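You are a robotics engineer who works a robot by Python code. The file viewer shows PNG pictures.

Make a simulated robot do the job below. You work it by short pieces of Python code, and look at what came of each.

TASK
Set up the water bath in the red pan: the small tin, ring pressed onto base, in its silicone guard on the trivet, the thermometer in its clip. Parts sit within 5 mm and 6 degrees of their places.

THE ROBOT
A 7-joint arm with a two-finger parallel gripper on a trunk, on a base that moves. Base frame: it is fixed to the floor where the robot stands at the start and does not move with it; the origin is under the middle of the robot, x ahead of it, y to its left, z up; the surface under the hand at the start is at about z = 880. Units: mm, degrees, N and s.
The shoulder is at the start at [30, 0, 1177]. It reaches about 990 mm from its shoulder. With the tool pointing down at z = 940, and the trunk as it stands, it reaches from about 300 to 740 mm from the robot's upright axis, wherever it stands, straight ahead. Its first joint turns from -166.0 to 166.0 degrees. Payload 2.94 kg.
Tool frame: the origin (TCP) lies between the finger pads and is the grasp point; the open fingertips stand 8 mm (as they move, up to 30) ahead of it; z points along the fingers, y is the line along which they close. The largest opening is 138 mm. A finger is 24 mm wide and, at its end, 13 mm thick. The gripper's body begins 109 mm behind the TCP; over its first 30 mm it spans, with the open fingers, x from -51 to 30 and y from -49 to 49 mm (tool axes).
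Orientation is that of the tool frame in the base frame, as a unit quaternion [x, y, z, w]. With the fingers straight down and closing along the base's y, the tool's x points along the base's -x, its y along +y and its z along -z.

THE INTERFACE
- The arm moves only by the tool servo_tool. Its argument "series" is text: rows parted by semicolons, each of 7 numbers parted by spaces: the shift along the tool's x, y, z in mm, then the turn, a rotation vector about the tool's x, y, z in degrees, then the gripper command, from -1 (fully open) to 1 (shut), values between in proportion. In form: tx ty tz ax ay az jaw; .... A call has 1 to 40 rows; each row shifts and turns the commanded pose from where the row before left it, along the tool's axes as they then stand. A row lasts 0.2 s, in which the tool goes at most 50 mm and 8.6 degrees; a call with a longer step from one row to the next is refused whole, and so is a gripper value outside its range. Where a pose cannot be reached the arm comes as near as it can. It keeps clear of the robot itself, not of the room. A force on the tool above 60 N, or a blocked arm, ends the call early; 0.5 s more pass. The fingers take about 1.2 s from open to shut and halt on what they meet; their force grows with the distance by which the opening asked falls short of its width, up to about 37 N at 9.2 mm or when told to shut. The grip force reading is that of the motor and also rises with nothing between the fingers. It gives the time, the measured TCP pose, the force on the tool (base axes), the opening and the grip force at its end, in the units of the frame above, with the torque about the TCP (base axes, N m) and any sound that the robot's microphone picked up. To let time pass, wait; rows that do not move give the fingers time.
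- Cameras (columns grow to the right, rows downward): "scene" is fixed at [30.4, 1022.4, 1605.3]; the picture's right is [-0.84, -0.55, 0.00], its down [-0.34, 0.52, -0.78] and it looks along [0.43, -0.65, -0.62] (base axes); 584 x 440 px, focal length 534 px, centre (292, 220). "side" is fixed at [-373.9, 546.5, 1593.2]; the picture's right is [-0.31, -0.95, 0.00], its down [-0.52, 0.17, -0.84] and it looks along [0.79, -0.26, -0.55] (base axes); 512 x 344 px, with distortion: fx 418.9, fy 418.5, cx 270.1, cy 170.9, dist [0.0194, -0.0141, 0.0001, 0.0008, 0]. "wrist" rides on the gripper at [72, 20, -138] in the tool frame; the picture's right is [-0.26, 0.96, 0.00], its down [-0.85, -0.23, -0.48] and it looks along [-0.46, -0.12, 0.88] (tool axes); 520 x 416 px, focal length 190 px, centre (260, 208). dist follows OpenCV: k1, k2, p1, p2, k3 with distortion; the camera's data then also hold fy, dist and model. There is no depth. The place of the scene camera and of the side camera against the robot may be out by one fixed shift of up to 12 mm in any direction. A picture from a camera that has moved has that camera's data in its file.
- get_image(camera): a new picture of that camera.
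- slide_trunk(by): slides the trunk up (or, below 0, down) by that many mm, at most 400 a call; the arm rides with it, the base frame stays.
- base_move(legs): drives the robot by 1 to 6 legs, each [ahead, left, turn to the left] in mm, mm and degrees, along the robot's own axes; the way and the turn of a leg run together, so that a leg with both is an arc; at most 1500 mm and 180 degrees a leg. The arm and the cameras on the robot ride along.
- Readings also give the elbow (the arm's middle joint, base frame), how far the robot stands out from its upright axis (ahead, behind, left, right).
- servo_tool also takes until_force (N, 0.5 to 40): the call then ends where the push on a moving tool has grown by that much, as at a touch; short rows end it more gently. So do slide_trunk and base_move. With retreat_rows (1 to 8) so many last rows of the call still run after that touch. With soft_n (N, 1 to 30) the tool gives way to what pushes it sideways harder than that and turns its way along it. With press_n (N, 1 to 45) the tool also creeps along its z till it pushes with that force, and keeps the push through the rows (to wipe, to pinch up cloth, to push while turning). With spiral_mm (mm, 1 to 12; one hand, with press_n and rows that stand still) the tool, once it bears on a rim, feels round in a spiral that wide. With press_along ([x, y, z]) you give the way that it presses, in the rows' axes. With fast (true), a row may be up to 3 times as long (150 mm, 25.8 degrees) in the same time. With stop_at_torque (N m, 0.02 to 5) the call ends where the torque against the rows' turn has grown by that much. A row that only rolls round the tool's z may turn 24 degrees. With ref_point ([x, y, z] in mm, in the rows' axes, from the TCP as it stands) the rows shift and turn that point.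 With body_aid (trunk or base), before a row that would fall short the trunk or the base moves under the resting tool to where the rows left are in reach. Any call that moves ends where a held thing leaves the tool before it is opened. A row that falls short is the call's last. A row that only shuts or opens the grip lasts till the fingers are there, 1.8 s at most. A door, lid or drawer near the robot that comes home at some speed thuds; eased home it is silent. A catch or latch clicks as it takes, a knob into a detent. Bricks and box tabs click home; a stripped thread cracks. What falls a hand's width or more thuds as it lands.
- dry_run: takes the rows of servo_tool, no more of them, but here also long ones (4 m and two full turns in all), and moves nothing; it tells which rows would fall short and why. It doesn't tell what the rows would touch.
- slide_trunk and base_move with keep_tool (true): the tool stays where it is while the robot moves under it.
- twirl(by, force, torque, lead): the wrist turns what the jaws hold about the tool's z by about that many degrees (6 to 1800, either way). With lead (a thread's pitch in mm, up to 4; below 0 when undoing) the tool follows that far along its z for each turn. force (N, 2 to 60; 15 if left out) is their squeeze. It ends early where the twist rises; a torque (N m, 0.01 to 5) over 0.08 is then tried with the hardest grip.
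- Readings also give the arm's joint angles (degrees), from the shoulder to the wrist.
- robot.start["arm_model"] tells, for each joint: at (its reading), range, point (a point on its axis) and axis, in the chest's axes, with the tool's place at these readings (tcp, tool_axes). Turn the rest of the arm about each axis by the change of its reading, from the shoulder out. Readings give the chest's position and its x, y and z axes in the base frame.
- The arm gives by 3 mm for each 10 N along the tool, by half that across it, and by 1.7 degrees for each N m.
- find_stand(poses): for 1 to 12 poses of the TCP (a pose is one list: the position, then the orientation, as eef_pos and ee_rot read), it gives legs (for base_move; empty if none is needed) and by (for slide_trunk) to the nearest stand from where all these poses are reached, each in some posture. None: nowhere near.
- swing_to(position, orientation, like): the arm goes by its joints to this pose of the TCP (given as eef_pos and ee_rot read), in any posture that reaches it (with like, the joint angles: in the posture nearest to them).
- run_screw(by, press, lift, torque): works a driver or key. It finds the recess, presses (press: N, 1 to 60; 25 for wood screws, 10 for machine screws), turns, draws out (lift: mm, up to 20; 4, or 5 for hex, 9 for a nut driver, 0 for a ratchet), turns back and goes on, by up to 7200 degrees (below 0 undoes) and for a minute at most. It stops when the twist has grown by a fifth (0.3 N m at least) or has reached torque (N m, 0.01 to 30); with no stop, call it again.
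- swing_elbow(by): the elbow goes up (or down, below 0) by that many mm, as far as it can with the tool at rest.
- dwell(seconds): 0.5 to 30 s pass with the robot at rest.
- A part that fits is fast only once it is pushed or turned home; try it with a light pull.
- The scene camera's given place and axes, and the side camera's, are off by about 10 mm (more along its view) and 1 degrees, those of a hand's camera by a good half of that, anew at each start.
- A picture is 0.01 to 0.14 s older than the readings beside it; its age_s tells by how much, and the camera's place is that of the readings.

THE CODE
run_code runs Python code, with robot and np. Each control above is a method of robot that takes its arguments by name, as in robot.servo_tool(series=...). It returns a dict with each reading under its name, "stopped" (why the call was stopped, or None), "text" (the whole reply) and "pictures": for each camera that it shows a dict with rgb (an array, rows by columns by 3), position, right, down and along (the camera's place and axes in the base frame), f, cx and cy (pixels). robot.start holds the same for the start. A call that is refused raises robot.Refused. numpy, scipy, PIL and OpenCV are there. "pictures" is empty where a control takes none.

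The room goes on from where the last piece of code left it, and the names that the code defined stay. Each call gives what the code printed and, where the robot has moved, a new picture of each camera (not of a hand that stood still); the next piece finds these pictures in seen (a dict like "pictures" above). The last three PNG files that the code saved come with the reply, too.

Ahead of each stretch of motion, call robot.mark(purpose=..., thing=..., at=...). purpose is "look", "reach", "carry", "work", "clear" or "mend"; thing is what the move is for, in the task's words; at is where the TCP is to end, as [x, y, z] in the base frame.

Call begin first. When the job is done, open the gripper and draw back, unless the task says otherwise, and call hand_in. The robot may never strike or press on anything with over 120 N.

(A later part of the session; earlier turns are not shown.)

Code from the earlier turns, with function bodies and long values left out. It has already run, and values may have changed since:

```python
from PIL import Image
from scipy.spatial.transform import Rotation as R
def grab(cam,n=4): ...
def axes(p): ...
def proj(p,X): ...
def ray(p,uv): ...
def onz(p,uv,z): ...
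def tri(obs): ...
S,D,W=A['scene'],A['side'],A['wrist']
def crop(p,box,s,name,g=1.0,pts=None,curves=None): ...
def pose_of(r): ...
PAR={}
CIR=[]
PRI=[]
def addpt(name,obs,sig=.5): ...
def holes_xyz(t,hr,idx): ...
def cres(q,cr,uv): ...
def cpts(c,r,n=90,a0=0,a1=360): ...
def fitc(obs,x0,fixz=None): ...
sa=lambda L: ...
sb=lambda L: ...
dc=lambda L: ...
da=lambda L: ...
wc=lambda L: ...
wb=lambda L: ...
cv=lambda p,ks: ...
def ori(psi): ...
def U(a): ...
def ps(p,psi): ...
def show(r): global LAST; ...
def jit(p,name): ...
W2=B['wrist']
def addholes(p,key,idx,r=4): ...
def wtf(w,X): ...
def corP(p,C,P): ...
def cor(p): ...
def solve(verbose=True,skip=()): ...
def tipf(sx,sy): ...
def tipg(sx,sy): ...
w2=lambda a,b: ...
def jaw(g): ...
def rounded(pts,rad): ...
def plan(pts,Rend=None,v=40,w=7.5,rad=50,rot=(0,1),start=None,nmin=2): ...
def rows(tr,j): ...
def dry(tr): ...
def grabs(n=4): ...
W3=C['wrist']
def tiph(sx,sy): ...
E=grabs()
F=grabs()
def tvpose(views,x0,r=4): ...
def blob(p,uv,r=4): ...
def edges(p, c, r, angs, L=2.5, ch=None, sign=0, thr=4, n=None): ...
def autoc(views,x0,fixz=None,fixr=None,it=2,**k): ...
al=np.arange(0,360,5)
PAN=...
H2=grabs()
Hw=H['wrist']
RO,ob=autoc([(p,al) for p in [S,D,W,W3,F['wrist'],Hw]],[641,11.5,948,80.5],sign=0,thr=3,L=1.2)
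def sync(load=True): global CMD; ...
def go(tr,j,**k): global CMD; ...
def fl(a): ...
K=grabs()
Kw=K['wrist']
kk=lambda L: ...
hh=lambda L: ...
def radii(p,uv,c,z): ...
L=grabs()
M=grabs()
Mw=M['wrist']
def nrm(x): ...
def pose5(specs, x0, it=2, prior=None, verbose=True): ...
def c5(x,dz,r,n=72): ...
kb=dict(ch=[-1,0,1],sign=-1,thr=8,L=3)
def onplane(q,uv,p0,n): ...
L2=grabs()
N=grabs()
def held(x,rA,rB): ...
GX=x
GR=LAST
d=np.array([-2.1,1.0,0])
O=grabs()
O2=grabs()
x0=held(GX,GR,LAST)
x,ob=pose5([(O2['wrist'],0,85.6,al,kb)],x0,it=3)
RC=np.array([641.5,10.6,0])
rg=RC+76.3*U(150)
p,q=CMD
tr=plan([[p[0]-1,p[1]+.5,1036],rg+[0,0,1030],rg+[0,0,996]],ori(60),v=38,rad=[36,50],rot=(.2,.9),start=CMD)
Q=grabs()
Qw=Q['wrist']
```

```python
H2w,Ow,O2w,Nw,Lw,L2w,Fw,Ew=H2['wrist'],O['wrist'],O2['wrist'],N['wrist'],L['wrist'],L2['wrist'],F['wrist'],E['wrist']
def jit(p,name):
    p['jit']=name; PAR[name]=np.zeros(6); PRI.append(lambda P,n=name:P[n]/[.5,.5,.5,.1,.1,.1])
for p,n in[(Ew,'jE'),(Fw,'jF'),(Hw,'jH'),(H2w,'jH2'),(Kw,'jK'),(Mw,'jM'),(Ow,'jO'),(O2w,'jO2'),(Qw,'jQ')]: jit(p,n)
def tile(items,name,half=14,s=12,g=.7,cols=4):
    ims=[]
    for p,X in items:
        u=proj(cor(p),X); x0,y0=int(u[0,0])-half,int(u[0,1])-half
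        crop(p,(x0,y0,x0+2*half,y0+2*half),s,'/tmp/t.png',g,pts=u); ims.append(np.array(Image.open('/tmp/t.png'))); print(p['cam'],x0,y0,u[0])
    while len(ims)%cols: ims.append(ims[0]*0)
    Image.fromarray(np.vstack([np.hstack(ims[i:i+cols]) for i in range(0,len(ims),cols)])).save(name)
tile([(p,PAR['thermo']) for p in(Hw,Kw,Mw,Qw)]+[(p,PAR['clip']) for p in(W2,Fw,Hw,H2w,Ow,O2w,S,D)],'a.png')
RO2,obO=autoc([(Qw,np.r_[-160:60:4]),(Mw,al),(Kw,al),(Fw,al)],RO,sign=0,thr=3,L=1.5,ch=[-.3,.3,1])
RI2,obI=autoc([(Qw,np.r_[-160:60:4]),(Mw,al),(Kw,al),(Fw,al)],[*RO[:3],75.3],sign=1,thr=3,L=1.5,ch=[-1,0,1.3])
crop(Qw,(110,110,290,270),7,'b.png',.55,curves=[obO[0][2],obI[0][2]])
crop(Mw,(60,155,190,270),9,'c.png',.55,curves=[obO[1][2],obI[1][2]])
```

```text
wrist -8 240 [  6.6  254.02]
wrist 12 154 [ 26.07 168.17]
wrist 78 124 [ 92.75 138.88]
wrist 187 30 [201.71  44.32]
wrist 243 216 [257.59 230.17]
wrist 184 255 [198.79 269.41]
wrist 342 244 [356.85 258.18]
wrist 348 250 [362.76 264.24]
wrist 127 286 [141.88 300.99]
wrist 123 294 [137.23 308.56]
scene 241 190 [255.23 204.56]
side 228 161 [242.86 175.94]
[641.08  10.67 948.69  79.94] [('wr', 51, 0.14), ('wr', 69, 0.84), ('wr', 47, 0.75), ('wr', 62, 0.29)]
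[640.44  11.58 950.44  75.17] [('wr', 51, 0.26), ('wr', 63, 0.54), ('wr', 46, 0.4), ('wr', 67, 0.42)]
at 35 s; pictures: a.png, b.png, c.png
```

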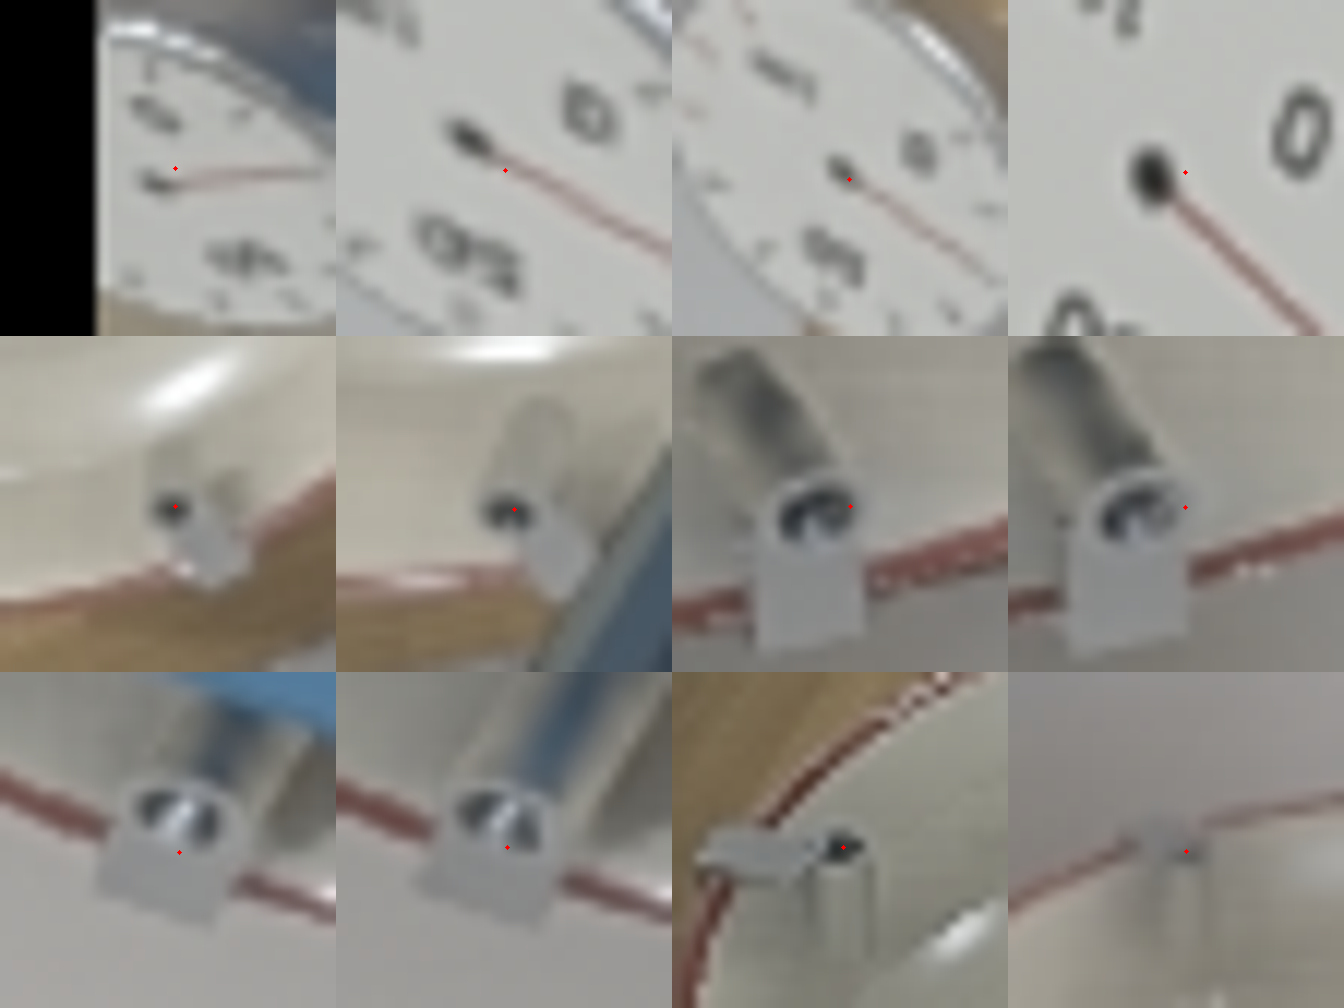

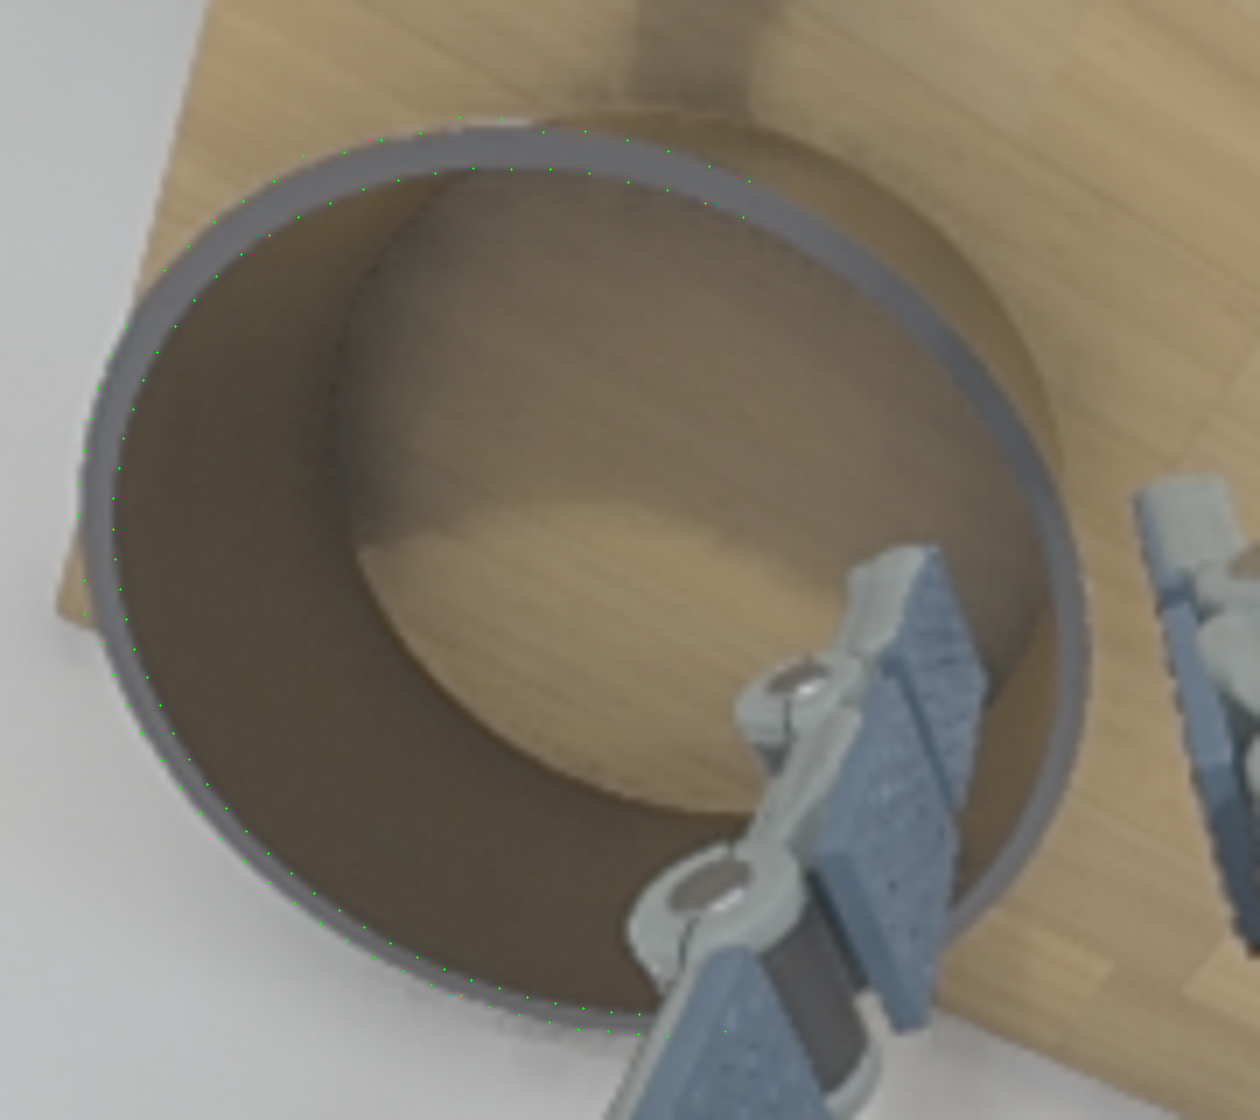

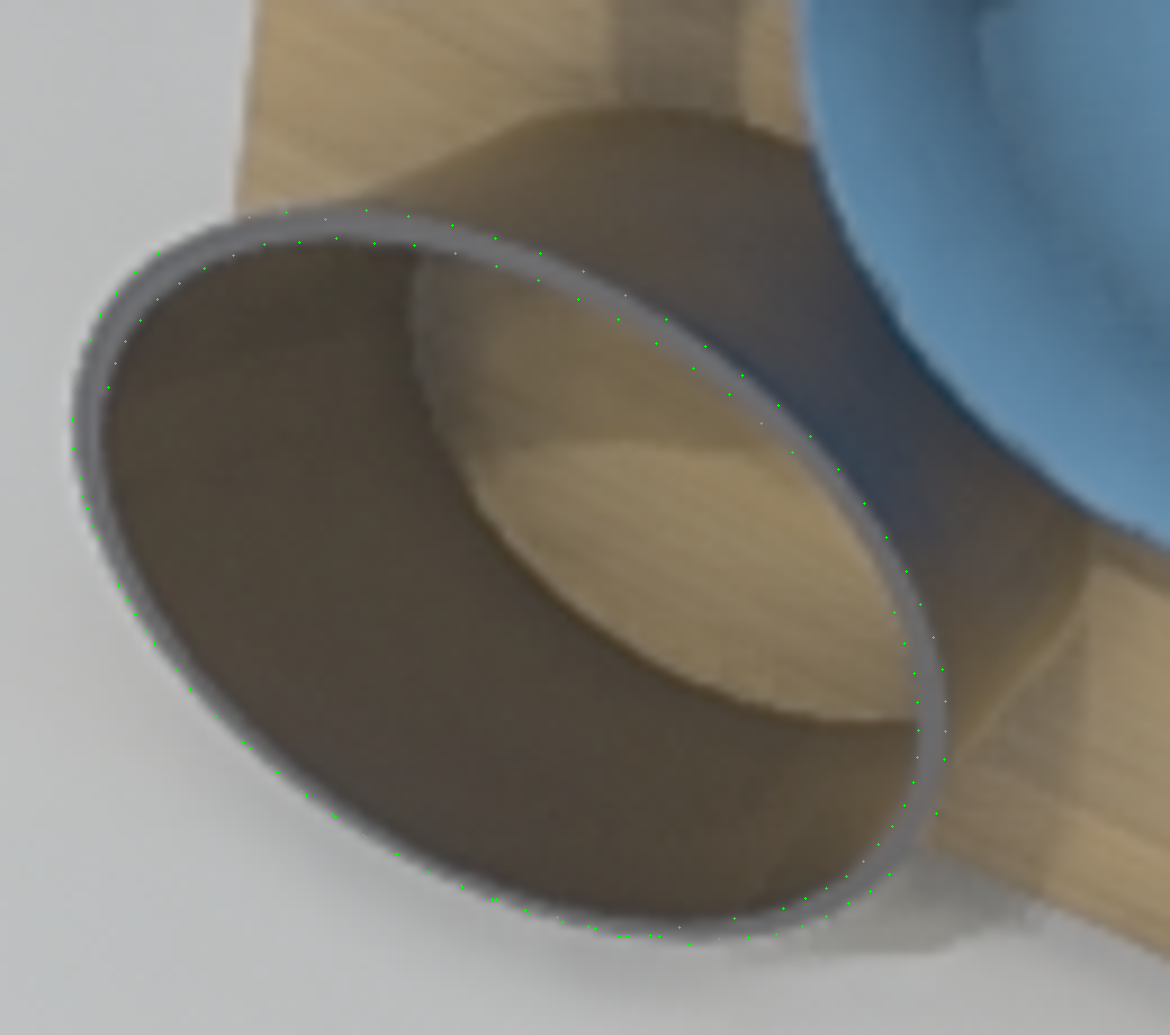

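```python
import time
def tp_(x0,y0,a,b): return (x0+(a%336)/12,y0+(b%336)/12)
addpt('hub',[(Hw,tp_(-8,240,157,183)),(Kw,tp_(12,154,468,137)),(Mw,tp_(78,124,841,170)),(Qw,tp_(187,30,1152,177))],.3)
addpt('clip',[(Fw,tp_(184,255,507,513)),(Hw,tp_(342,244,817,513)),(H2w,tp_(348,250,1139,513)),(Ow,tp_(127,286,179,815)),(O2w,tp_(123,294,501,820))],.3)
PAR['pan']=PAN.copy()
for p,a in [(S,al),(D,al),(W,al),(W2,al),(W3,al),(Ew,al),(Fw,al),(Hw,al),(H2w,al),(Ow,np.arange(150,350,4)),(O2w,np.arange(150,350,4)),(Mw,np.arange(110,260,5))]:
    x,ob=autoc([(p,a)],PAN,fixr=122.25,ch=[0,1,0],sign=-1,thr=8); u=ob[0][2]; u=u[np.abs(cres(cor(p),(x[:3],x[3]),u))<.5][::2]
    CIR.append((p,lambda P:(P['pan'][:3],P['pan'][3]),u,.35,'pan'))
PAR['ring']=RI2.copy()
for p,a in [(Qw,np.r_[-160:50:5]),(Mw,np.r_[90:310:5]),(Kw,np.r_[90:310:5]),(Fw,np.r_[30:210:5]),(Hw,np.r_[70:230:5])]:
    x,ob=autoc([(p,a)],RI2,fixr=75.2,sign=1,thr=3,L=2,ch=[-1,0,1.3]); u=ob[0][2]; u=u[np.abs(cres(cor(p),(x[:3],x[3]),u))<.5][::2]
    CIR.append((p,lambda P:(P['ring'][:3],P['ring'][3]),u,.4,'ring'))
t0=time.time(); solve(); print(time.time()-t0)
```

```text
[457.39 318.08 942.2  122.25] [('sc', 70, 0.17)]
[457.25 319.27 942.24 122.25] [('si', 71, 0.1)]
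[456.78 319.53 943.28 122.25] [('wr', 69, 0.09)]
[456.98 319.35 943.05 122.25] [('wr', 69, 0.08)]
[456.56 320.07 943.91 122.25] [('wr', 57, 0.09)]
[456.77 318.65 942.04 122.25] [('wr', 53, 0.1)]
[457.61 319.29 943.97 122.25] [('wr', 61, 0.11)]
[457.89 319.   943.14 122.25] [('wr', 64, 0.11)]
[458.29 318.64 942.47 122.25] [('wr', 65, 0.18)]
[456.47 320.01 941.55 122.25] [('wr', 47, 0.09)]
[456.23 319.86 942.76 122.25] [('wr', 46, 0.1)]
[456.82 316.3  946.45 122.25] [('wr', 29, 0.13)]
[641.72  10.69 948.09  75.2 ] [('wr', 42, 0.09)]
[641.48  10.87 946.84  75.2 ] [('wr', 42, 0.1)]
[640.66   9.41 947.63  75.2 ] [('wr', 44, 0.07)]
[643.26   9.03 948.65  75.2 ] [('wr', 35, 0.02)]
[642.19   9.94 948.88  75.2 ] [('wr', 32, 0.1)]
scene [-0.52  3.46 10.3  -0.36  0.1   1.37] [1.74 1.8  1.63 0.1  0.1  0.08]
side [-9.52  3.1  -5.16  0.01 -0.79  0.37] [2.22 2.13 1.58 0.11 0.13 0.08]
wrist [ 1.18  1.51 -5.86  0.46 -0.55  0.33] [0.34 0.52 1.   0.05 0.05 0.07]
tv0 [370.66 574.99 887.4   39.59] [0.46 0.41 1.14 0.09]
hr [62.09 28.05] [0.12 0.09]
thermo [521.22 -63.99 960.57] [2.05 2.91 2.4 ]
clip [559.06 343.63 950.12] [0.62 0.38 1.11]
tcorner [ 419.27 -158.45  878.73] [1.57 3.   2.78]
h1 [452.32 470.84 936.48] [0.9  0.59 1.61]
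h2 [390.84 456.1  938.01] [0.94 0.87 2.08]
h3 [522.03 181.51 935.57] [1.8  1.56 2.39]
h4 [462.19 166.48 937.72] [1.6  1.51 2.31]
tA [385.36 484.15 966.13] [1.41 1.38 2.09]
tB [356.53 664.06 964.28] [2.77 1.98 3.89]
tip0 [11.82 69.5   8.01] [0.19 0.31 0.9 ]
j0 [ 0.02 -0.03  0.05  0.01  0.01 -0.  ] [0.36 0.37 0.34 0.05 0.05 0.06]
j1 [ 0.43  0.61  0.16 -0.08 -0.02  0.03] [0.34 0.38 0.3  0.05 0.04 0.05]
wo [0.43 1.2  0.1 ] [0.68 0.83 0.08]
j2 [-0.4  -0.12  0.36  0.05  0.03 -0.  ] [0.32 0.3  0.26 0.05 0.05 0.05]
tip2 [ 0.01  1.03 29.8  16.45] [0.27 0.47 1.12 0.29]
jE [ 0.49 -0.23 -0.17 -0.09 -0.   -0.03] [0.42 0.37 0.41 0.07 0.07 0.09]
jF [ 0.32 -0.45 -0.02  0.02  0.05  0.12] [0.42 0.43 0.39 0.07 0.06 0.07]
jH [-0.19 -0.26  0.35  0.08  0.03  0.04] [0.35 0.36 0.25 0.07 0.06 0.06]
jH2 [ 0.18 -0.21 -0.43  0.09  0.03 -0.03] [0.35 0.38 0.29 0.08 0.08 0.09]
jK [-0.01  0.53  0.28 -0.1  -0.01 -0.04] [0.41 0.46 0.42 0.09 0.07 0.08]
jM [-0.08  0.02 -0.38  0.   -0.11 -0.04] [0.43 0.4  0.33 0.07 0.06 0.07]
jO [-0.27  0.14 -0.57 -0.01 -0.07 -0.04] [0.34 0.35 0.32 0.07 0.08 0.09]
jO2 [-0.37  0.04  0.41  0.02 -0.02  0.01] [0.33 0.34 0.31 0.07 0.08 0.09]
jQ [-0.09 -0.06 -0.48  0.03  0.02 -0.06] [0.44 0.41 0.41 0.09 0.09 0.1 ]
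hub [521.75 -66.05 960.19] [0.68 0.65 1.14]
pan [456.6  319.09 942.68 122.48] [0.39 0.29 1.05 0.16]
ring [641.63   9.82 948.22  75.37] [0.74 0.59 1.11 0.19]
[('sc', 'holes0', 0.07), ('si', 'holes0', 0.08), ('wr', 'holes0', 0.07), ('sc', 'thermo', 0.11), ('si', 'thermo', 0.19), ('sc', 'clip', 0.16), ('si', 'clip', 0.59), ('sc', 'tcorner', 0.12), ('si', 'tcorner', 0.22), ('wr', 'tcorner', 0.19), ('sc', 'h1', 0.21), ('si', 'h1', 0.34), ('wr', 'h1', 0.14), ('si', 'h2', 0.14), ('wr', 'h2', 0.15), ('sc', 'h3', 0.25), ('si', 'h3', 0.18), ('wr', 'h3', 0.19), ('sc', 'h4', 0.28), ('si', 'h4', 0.19), ('wr', 'h4', 0.27), ('sc', 'tA', 0.08), ('si', 'tA', 0.44), ('wr', 'tA', 0.34), ('sc', 'tB', 0.21), ('si', 'tB', 0.32), ('wr', 'tv0', 0.06), ('sc', 'tip', 0.08), ('sc', 'tip', 0.17), ('si', 'tip', 0.11), ('si', 'tip', 0.26), ('si', 'tip', 0.14), ('wr', 'tip', 0.18), ('wr', 'tip', 0.22), ('wr', 'tip', 0.11), ('wr', 'tip', 0.42), ('sc', 'tip', 0.21), ('sc', 'tip', 0.11), ('si', 'tip', 0.29), ('si', 'tip', 0.14), ('si', 'tip', 0.08), ('wr', 'thermo', 0.22), ('wr', 'clip', 0.26), ('wr', 'tcorner', 0.18), ('wr', 'h1', 0.28), ('wr', 'h2', 0.15), ('wr', 'tv0', 0.06), ('wr', 'h1', 0.38), ('wr', 'tip2', 0.71), ('wr', 'tip2', 0.34), ('wr', 'tip2', 0.3), ('sc', 'tip2', 0.21), ('si', 'tip2', 0.1), ('si', 'tip2', 0.33), ('wr', 'hub', 0.09), ('wr', 'hub', 0.16), ('wr', 'hub', 0.07), ('wr', 'hub', 0.22), ('wr', 'clip', 0.03), ('wr', 'clip', 0.06), ('wr', 'clip', 0.04), ('wr', 'clip', 0.15), ('wr', 'clip', 0.06), ('sc', 'pan', 0.2), ('si', 'pan', 0.18), ('wr', 'pan', 0.12), ('wr', 'pan', 0.13), ('wr', 'pan', 0.15), ('wr', 'pan', 0.16), ('wr', 'pan', 0.13), ('wr', 'pan', 0.15), ('wr', 'pan', 0.15), ('wr', 'pan', 0.13), ('wr', 'pan', 0.14), ('wr', 'pan', 0.23), ('wr', 'ring', 0.13), ('wr', 'ring', 0.12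), ('wr', 'ring', 0.1), ('wr', 'ring', 0.09), ('wr', 'ring', 0.15)]
4.627166986465454
at 35 s; pictures: none, as the robot has not moved
```

```python
rc=PAR['ring']
def radz(p,c,r,z,angs,**k):
    u=edges(p,[c[0],c[1],z],r,angs,**k); rr=radii(p,u,c,z); return round(float(np.median(rr)),2),round(float(np.std(rr)),2),len(rr)
for z in (877.5,878.5,879.5):
    print(z,'in',radz(Qw,rc,75.4,z,np.r_[-30:45:3],sign=-1,thr=3),radz(Mw,rc,75.4,z,np.r_[-30:45:3],sign=-1,thr=3),radz(Hw,rc,75.4,z,np.r_[-50:10:3],sign=-1,thr=3),
      'out',radz(Qw,rc,78,z,np.r_[180:225:3],sign=1,thr=1),radz(Mw,rc,78,z,np.r_[205:245:3],sign=1,thr=2),radz(Hw,rc,78,z,np.r_[80:125:3],sign=1,thr=2),radz(Q['scene'],rc,78,z,np.r_[70:170:3],sign=1,thr=2))
print('lip',radz(Qw,rc,80,rc[2],np.r_[-30:50:3],sign=1,thr=3),radz(Qw,rc,80,rc[2],np.r_[100:240:3],sign=-1,thr=3,ch=[-1,0,1]))
for V in (K,M): autoc([(V['wrist'],al)],[470.5,61,925.3,85.6],ch=[-1,0,1],sign=-1,thr=8,fixr=85.7)
_=autoc([(p,al) for p in (Kw,Hw,H2w,W)],[470.5,61,925.3,85.6],ch=[-1,0,1],sign=-1,thr=8)
GP,ob=autoc([(Q['scene'],np.arange(-150,30,5)),(Q['side'],np.arange(-100,65,5))],[456.6,320.4,940,85.6],ch=[-1,0,1],sign=-1,thr=8,fixr=85.7)
crop(Q['scene'],(105,328,225,432),10,'a.png',.7)
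crop(Ew,(360,170,495,280),9,'b.png',.7)
crop(W3,(345,158,460,255),10,'c.png',.7)
```

```text
877.5 in (76.6, 0.21, 25) (76.95, 0.39, 25) (76.78, 0.46, 20) out (76.7, 0.98, 15) (76.6, 0.44, 14) (76.15, 0.37, 15) (76.95, 0.96, 34)
878.5 in (75.8, 0.21, 25) (75.95, 0.37, 25) (75.4, 0.45, 20) out (76.87, 0.97, 15) (77.01, 0.43, 14) (76.98, 0.53, 15) (78.17, 0.91, 34)
879.5 in (75.2, 0.22, 25) (74.54, 0.41, 25) (73.88, 0.51, 20) out (77.01, 0.99, 15) (77.18, 0.45, 14) (77.6, 0.72, 15) (79.36, 1.0, 34)
lip (80.32, 0.95, 24) (80.43, 0.14, 47)
[469.99  60.41 925.66  85.7 ] [('wr', 56, 0.09)]
[471.92  60.88 925.56  85.7 ] [('wr', 53, 0.11)]
[469.8   60.29 925.99  85.49] [('wr', 57, 0.11), ('wr', 71, 0.1), ('wr', 71, 0.19), ('wr', 65, 0.3)]
[456.17 320.3  940.57  85.7 ] [('sc', 36, 0.1), ('si', 33, 0.09)]
at 35 s; pictures: a.png, b.png, c.png
```

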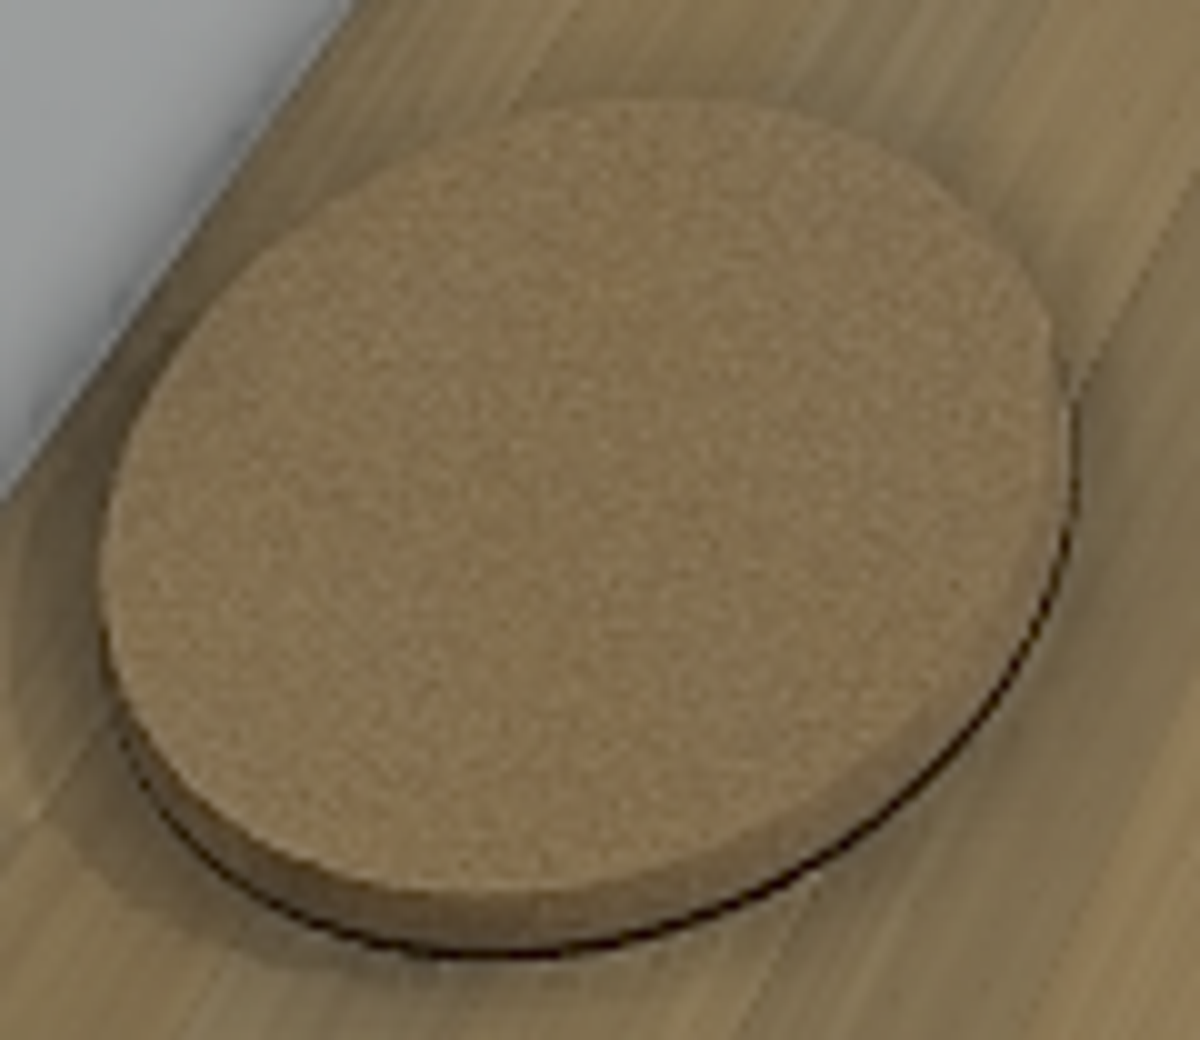

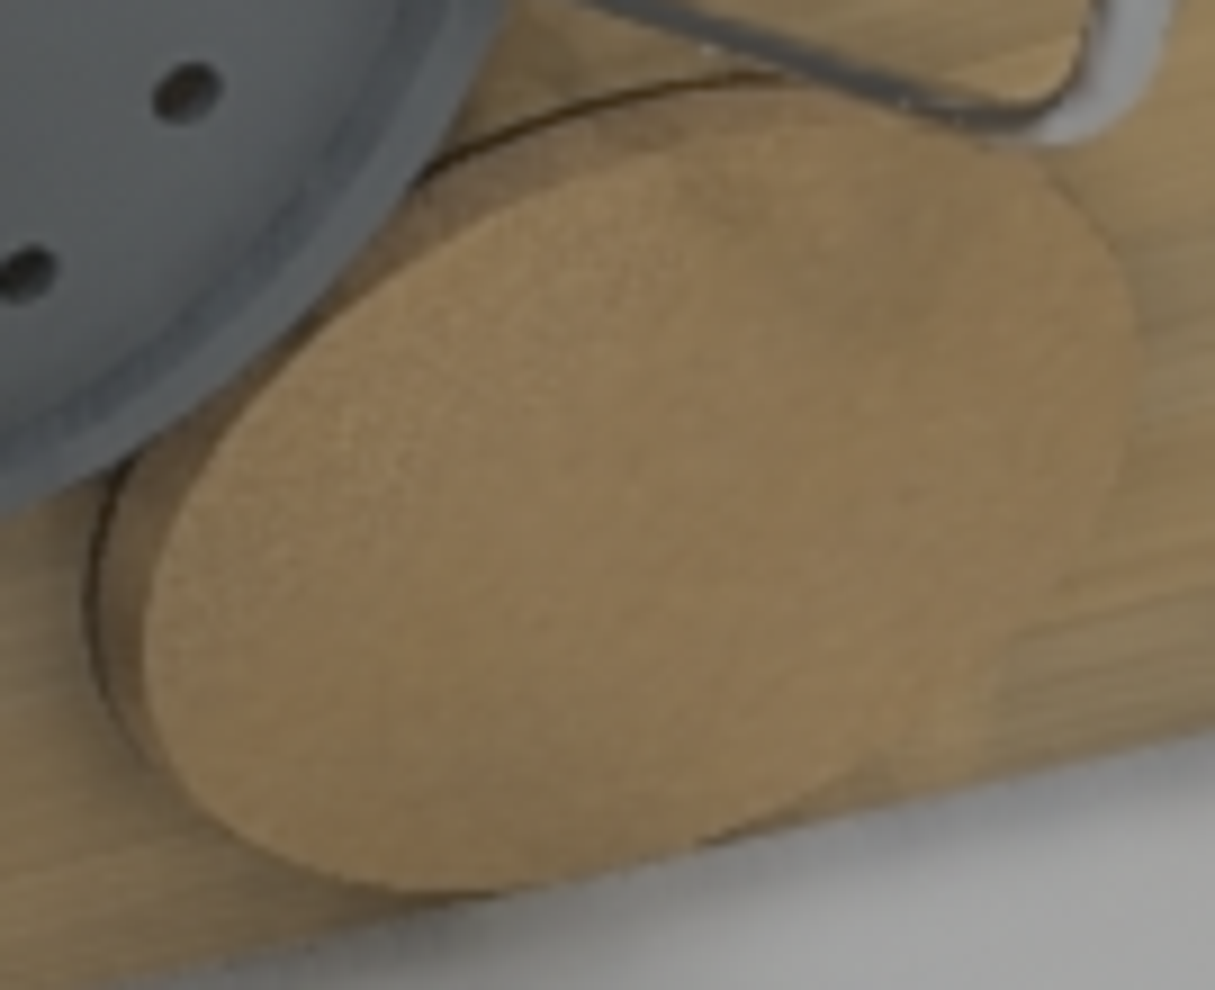

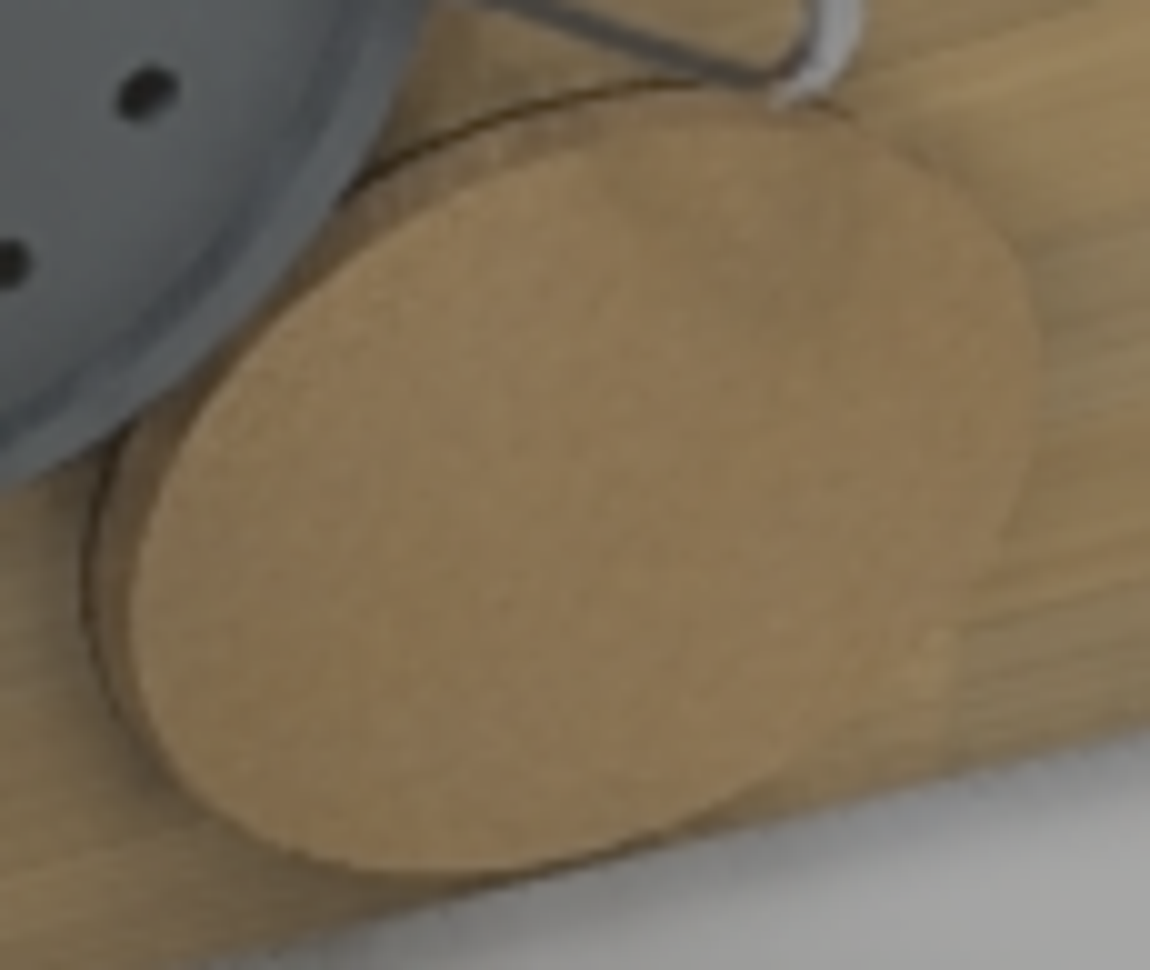

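```python
sync(False)
RC=np.array([641.6,9.9,0]); rg=RC+76.0*U(150)
robot.mark(purpose='reach',thing='ring',at=fl(rg+[0,0,953.5]))
tr=plan([rg+[0,0,953.5]],ori(60),v=18,start=CMD); n=len(tr)-1; tr+=[tr[-1]]
r=go(tr,[jaw(22)]*n+[1])
V1=grabs()
ki=dict(sign=1,thr=3,L=2.5,ch=[-1,0,1.3])
x,ob=pose5([(V1['wrist'],0,75.37,np.r_[-170:50:4],ki)],[641.6,9.9,948.2,0,0],it=3); RX=x; RR=LAST
crop(V1['wrist'],(70,100,320,310),5,'a.png',.55,curves=[proj(cor(V1['wrist']),c5(x,a,b)) for a,b in[(0,75.37),(-69.6,75.4)]])
```

```text
t: 36.9
eef_pos: [574.0, 47.0, 953.7]
ee_rot: [-0.5, 0.866, -0.005, 0.001]
ft_force: [-0.7, -0.2, 0.8]
ft_torque: [-0.18, -0.23, -0.11]
finger_gap: 5.2
finger_force: 35.5
joint angles: [37.3, 55.6, 39.2, 73.3, -36.2, 63.0, -54.7]
elbow: [244.7, 37.0, 1355.8]
joints allow a turn about the tool's z of: [270.0, -130.0]
trunk travel left (down, up): [-397.0, 57.0]
robot x, y, heading: [-47.0, 214.9, 0.0]
stands out: [673.0, 283.0, 283.0, 283.0]
chest position: [-44.0, 213.5, 1177.1]
chest axes: [[1.0, -0.0031, 0.0002], [0.0031, 1.0, 0.0], [-0.0002, 0.0, 1.0]]
stopped None err [-1.78 -0.9   0.2 ] [-0.44 -0.39  0.  ]
[640.18  10.98 949.39   0.12   0.53] [('wr', 54, 0.09)]
at 37 s; pictures: scene, wrist, side, a.png
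```

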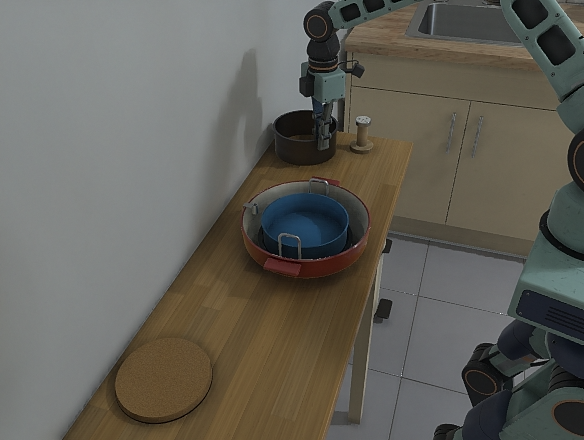

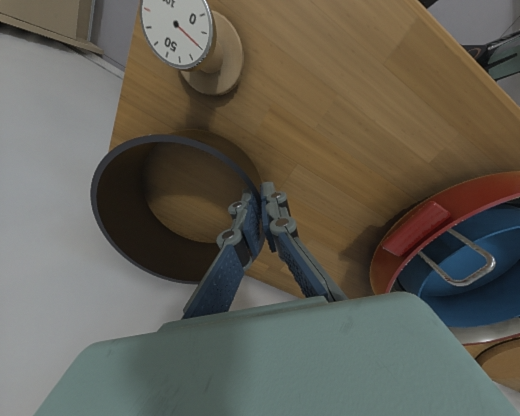

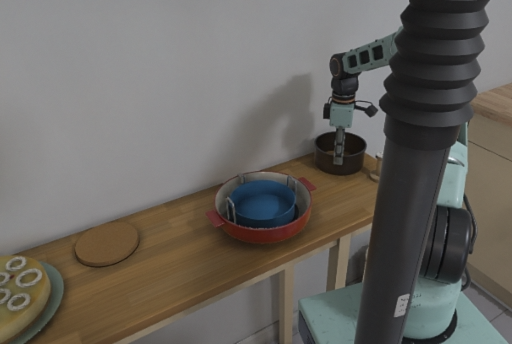

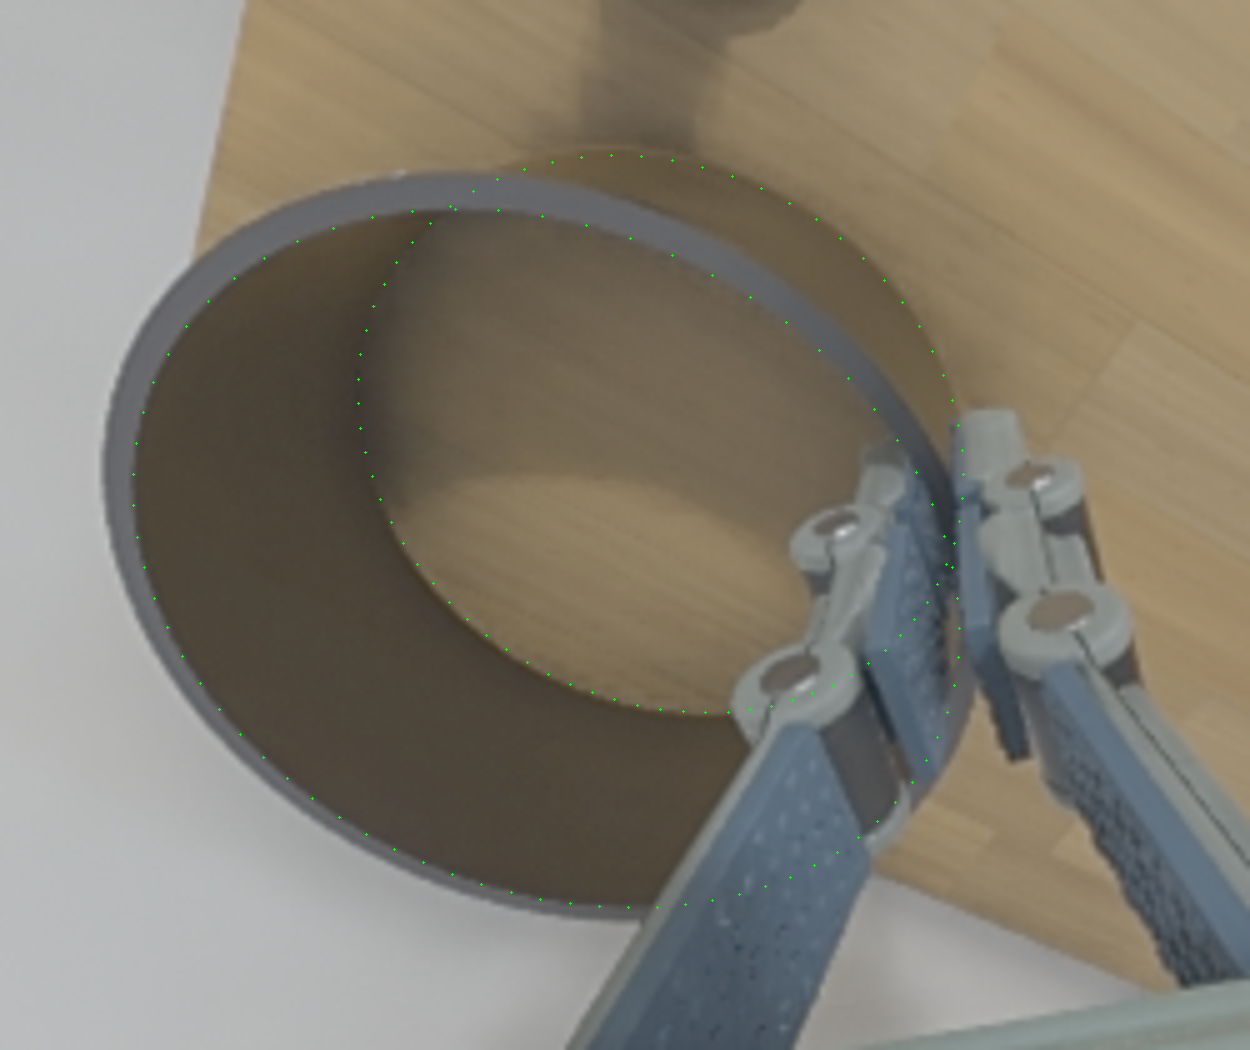

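```python
sync(); p,q=CMD
robot.mark(purpose='carry',thing='ring',at=[402,725,954])
tr=plan([p+[0,0,30]],q*R.from_euler('x',2,degrees=True),v=8,start=CMD)
r=go(tr,1)
V2=grabs()
def ringfit(V,x0,fixed=True,bot=True,L=2.5,it=3):
    sp=[(V['wrist'],0,75.37,np.r_[-170:50:4],dict(ki,L=L))]
    x,ob=pose5(sp,x0,it=it); return x
x0=held(RX,RR,LAST); print(x0)
x=ringfit(V2,x0,L=8); x=ringfit(V2,x)
def ringshow(V,x,box,s=6,side=None):
    cs=[(0,75.37),(-69.6,75.4)]
    crop(V['wrist'],(70,100,320,310),5,'a.png',.55,curves=[proj(cor(V['wrist']),c5(x,a,b)) for a,b in cs])
    crop(V['scene'],box,s,'b.png',.55,curves=[proj(cor(V['scene']),c5(x,a,b)) for a,b in [(0,75.37),(-69.6,77.4)]])
ringshow(V2,x,(255,70,375,180),8)
```

```text
t: 38.5
eef_pos: [573.5, 47.9, 983.1]
ee_rot: [-0.5, 0.866, -0.015, 0.008]
ft_force: [0.5, 0.1, -1.5]
ft_torque: [0.06, 0.08, -0.03]
finger_gap: 5.2
finger_force: 35.5
joint angles: [38.1, 52.1, 39.9, 74.7, -35.2, 63.6, -54.6]
elbow: [235.0, 42.2, 1376.3]
joints allow a turn about the tool's z of: [270.0, -130.0]
trunk travel left (down, up): [-397.0, 57.0]
robot x, y, heading: [-46.9, 214.9, 0.0]
stands out: [670.0, 283.0, 283.0, 283.0]
chest position: [-43.7, 213.4, 1177.0]
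chest axes: [[1.0, -0.003, -0.0001], [0.003, 1.0, 0.0001], [0.0001, -0.0001, 1.0]]
stopped None err [-0.61  0.87 -0.36] [ 0.1   0.07 -0.19]
[639.75  11.85 980.62  -0.47  -0.74]
[638.87   6.6  982.82   2.73   3.06] [('wr', 55, 0.13)]
[639.42   6.01 982.12   3.13   2.84] [('wr', 50, 0.1)]
at 38 s; pictures: scene, wrist, side, a.png, b.png
```

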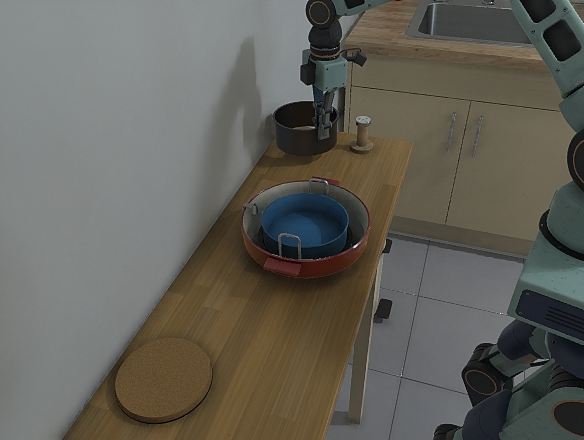

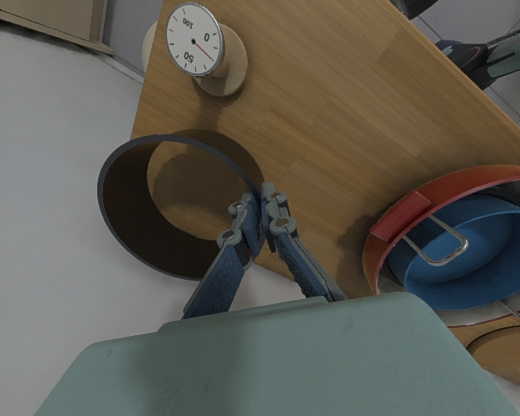

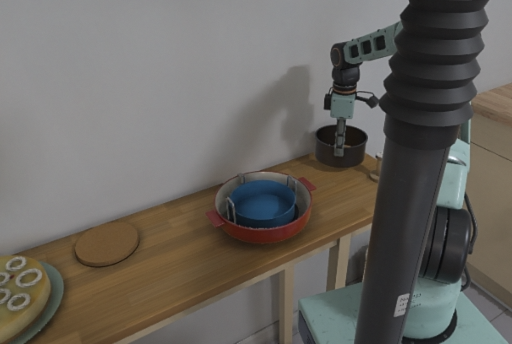

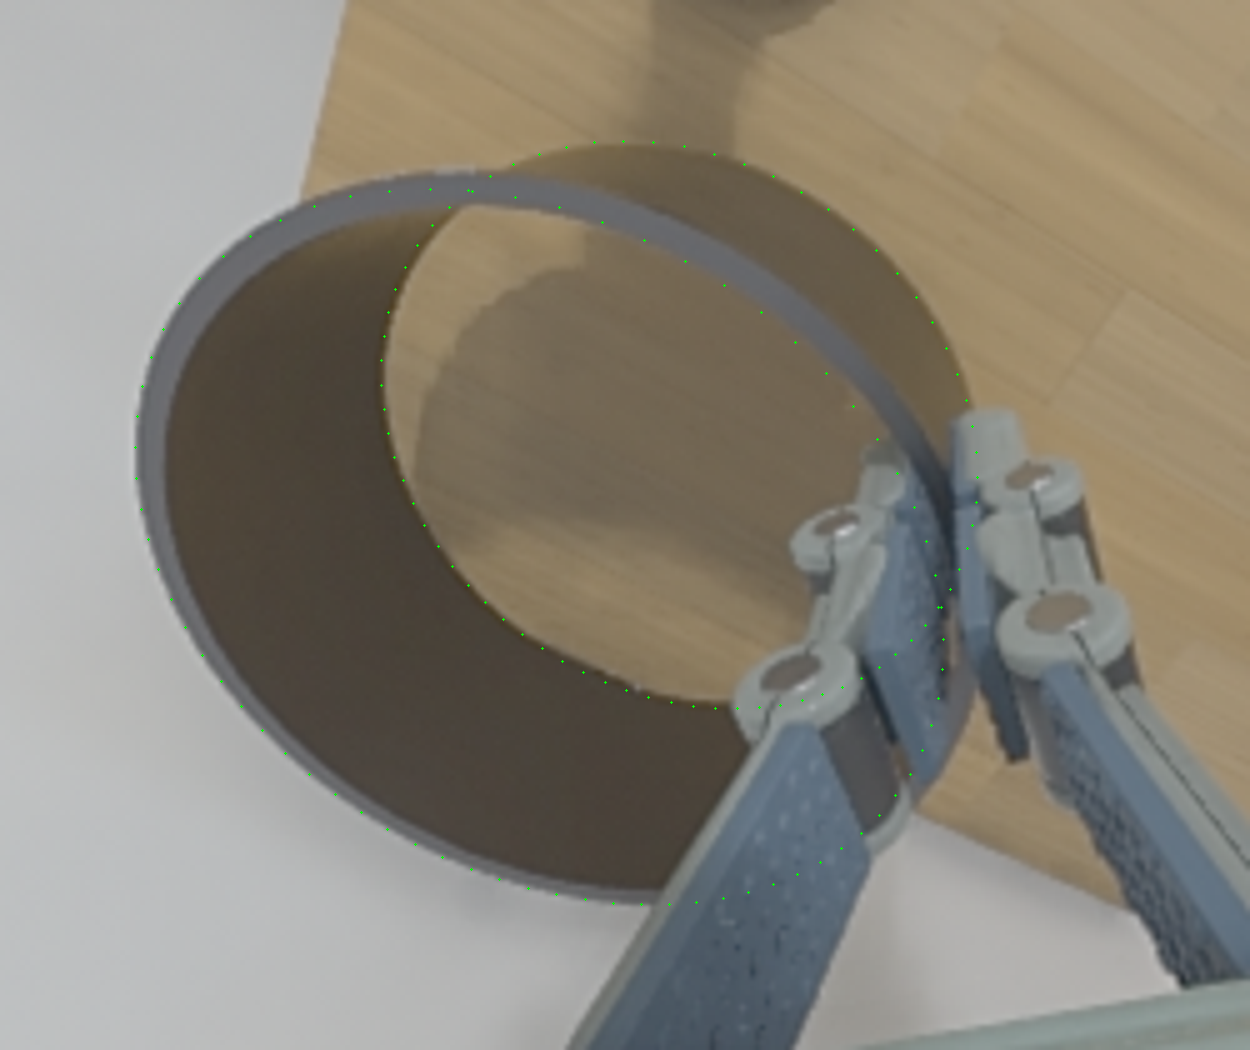

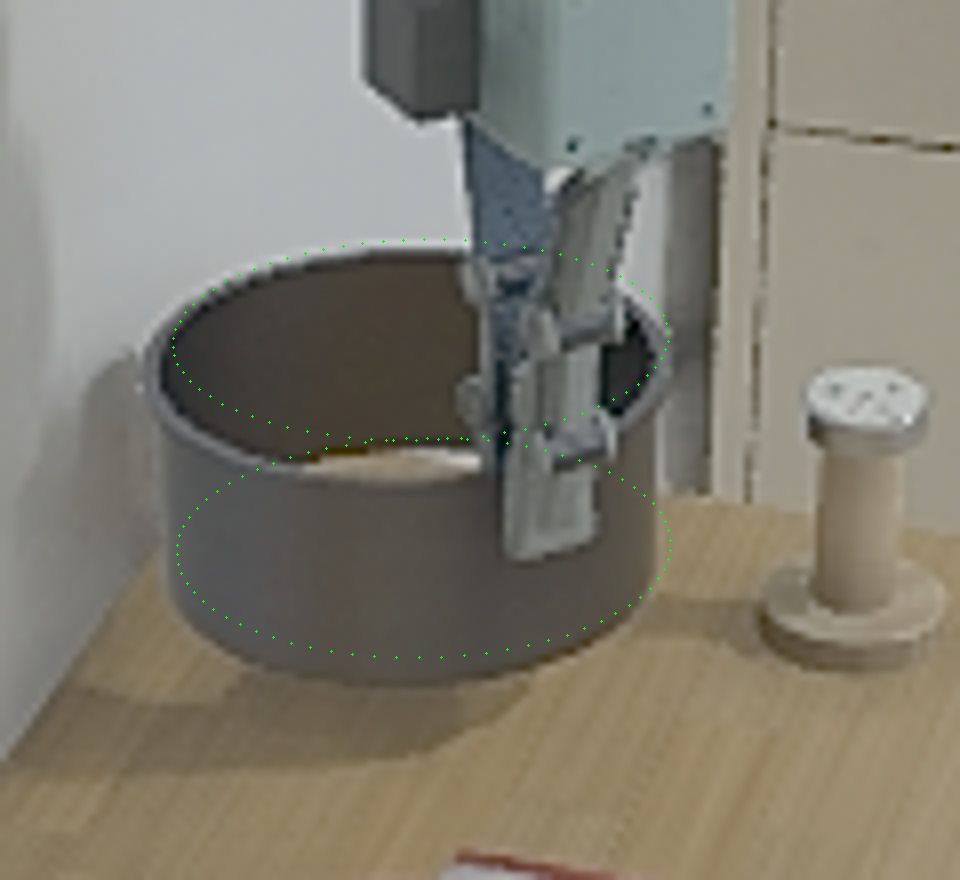

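```python
def ringfit(V,x0,bot=True,L=2.5,it=3,extra=[]):
    w=V['wrist']; sp=[(w,0,75.37,np.r_[-180:50:4],dict(ki,L=L))]
    if bot: sp+=[(w,-69.6,75.6,np.r_[-85:50:4],dict(sign=-1,thr=3,L=L)),(w,-69.6,77.2,np.r_[175:240:4],dict(sign=1,thr=3,L=L))]
    x,ob=pose5(sp+extra,x0,it=it); return x
x=ringfit(V2,[639.5,11,974,1.7,2.8]); RX=x; RR=LAST
ringshow(V2,x,(255,70,375,180),8)
p,q=pose_of(LAST); print('in tool',q.inv().apply(x[:3]-p),np.degrees(q.inv().apply(nrm(x))))
Sq=Q['scene']
BP,ob=autoc([(Sq,np.r_[85:215:3]),(Q['side'],np.r_[130:250:4]),(Ew,np.r_[165:205:3,265:300:3]),(W3,np.r_[170:210:3,260:300:3]),(W2,np.r_[160:310:4])],[477,712,878.8,75],sign=1,thr=4,L=2.5,fixz=878.8,it=3)
CR,ob2=autoc([(Sq,np.r_[60:200:3,270:330:3]),(Q['side'],np.r_[130:250:4]),(Ew,np.r_[180:360:3]),(W3,np.r_[180:360:3]),(W2,np.r_[180:360:4])],[*BP[:2],892,72.5],sign=-1,thr=2,L=2.,it=3,ch=[1,0,0])
crop(Sq,(105,328,225,432),10,'c.png',.7,curves=[proj(cor(Sq),cpts(c[:3],c[3])) for c in(BP,CR)])
```

```text
[640.68   9.59 976.02   1.13   1.57] [('wr', 50, 0.09), ('wr', 34, 0.1), ('wr', 17, 0.11)]
in tool [ -0.42 -77.05   9.7 ] [  0.26  -3.87 -57.16]
[477.19 712.74 878.8   75.77] [('sc', 44, 0.1), ('si', 30, 0.2), ('wr', 25, 0.2), ('wr', 28, 0.1), ('wr', 35, 0.3)]
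[477.51 712.91 890.9   72.17] [('sc', 66, 0.1), ('si', 26, 0.1), ('wr', 59, 0.11), ('wr', 60, 0.11), ('wr', 40, 0.1)]
at 38 s; pictures: a.png, b.png, c.png
```

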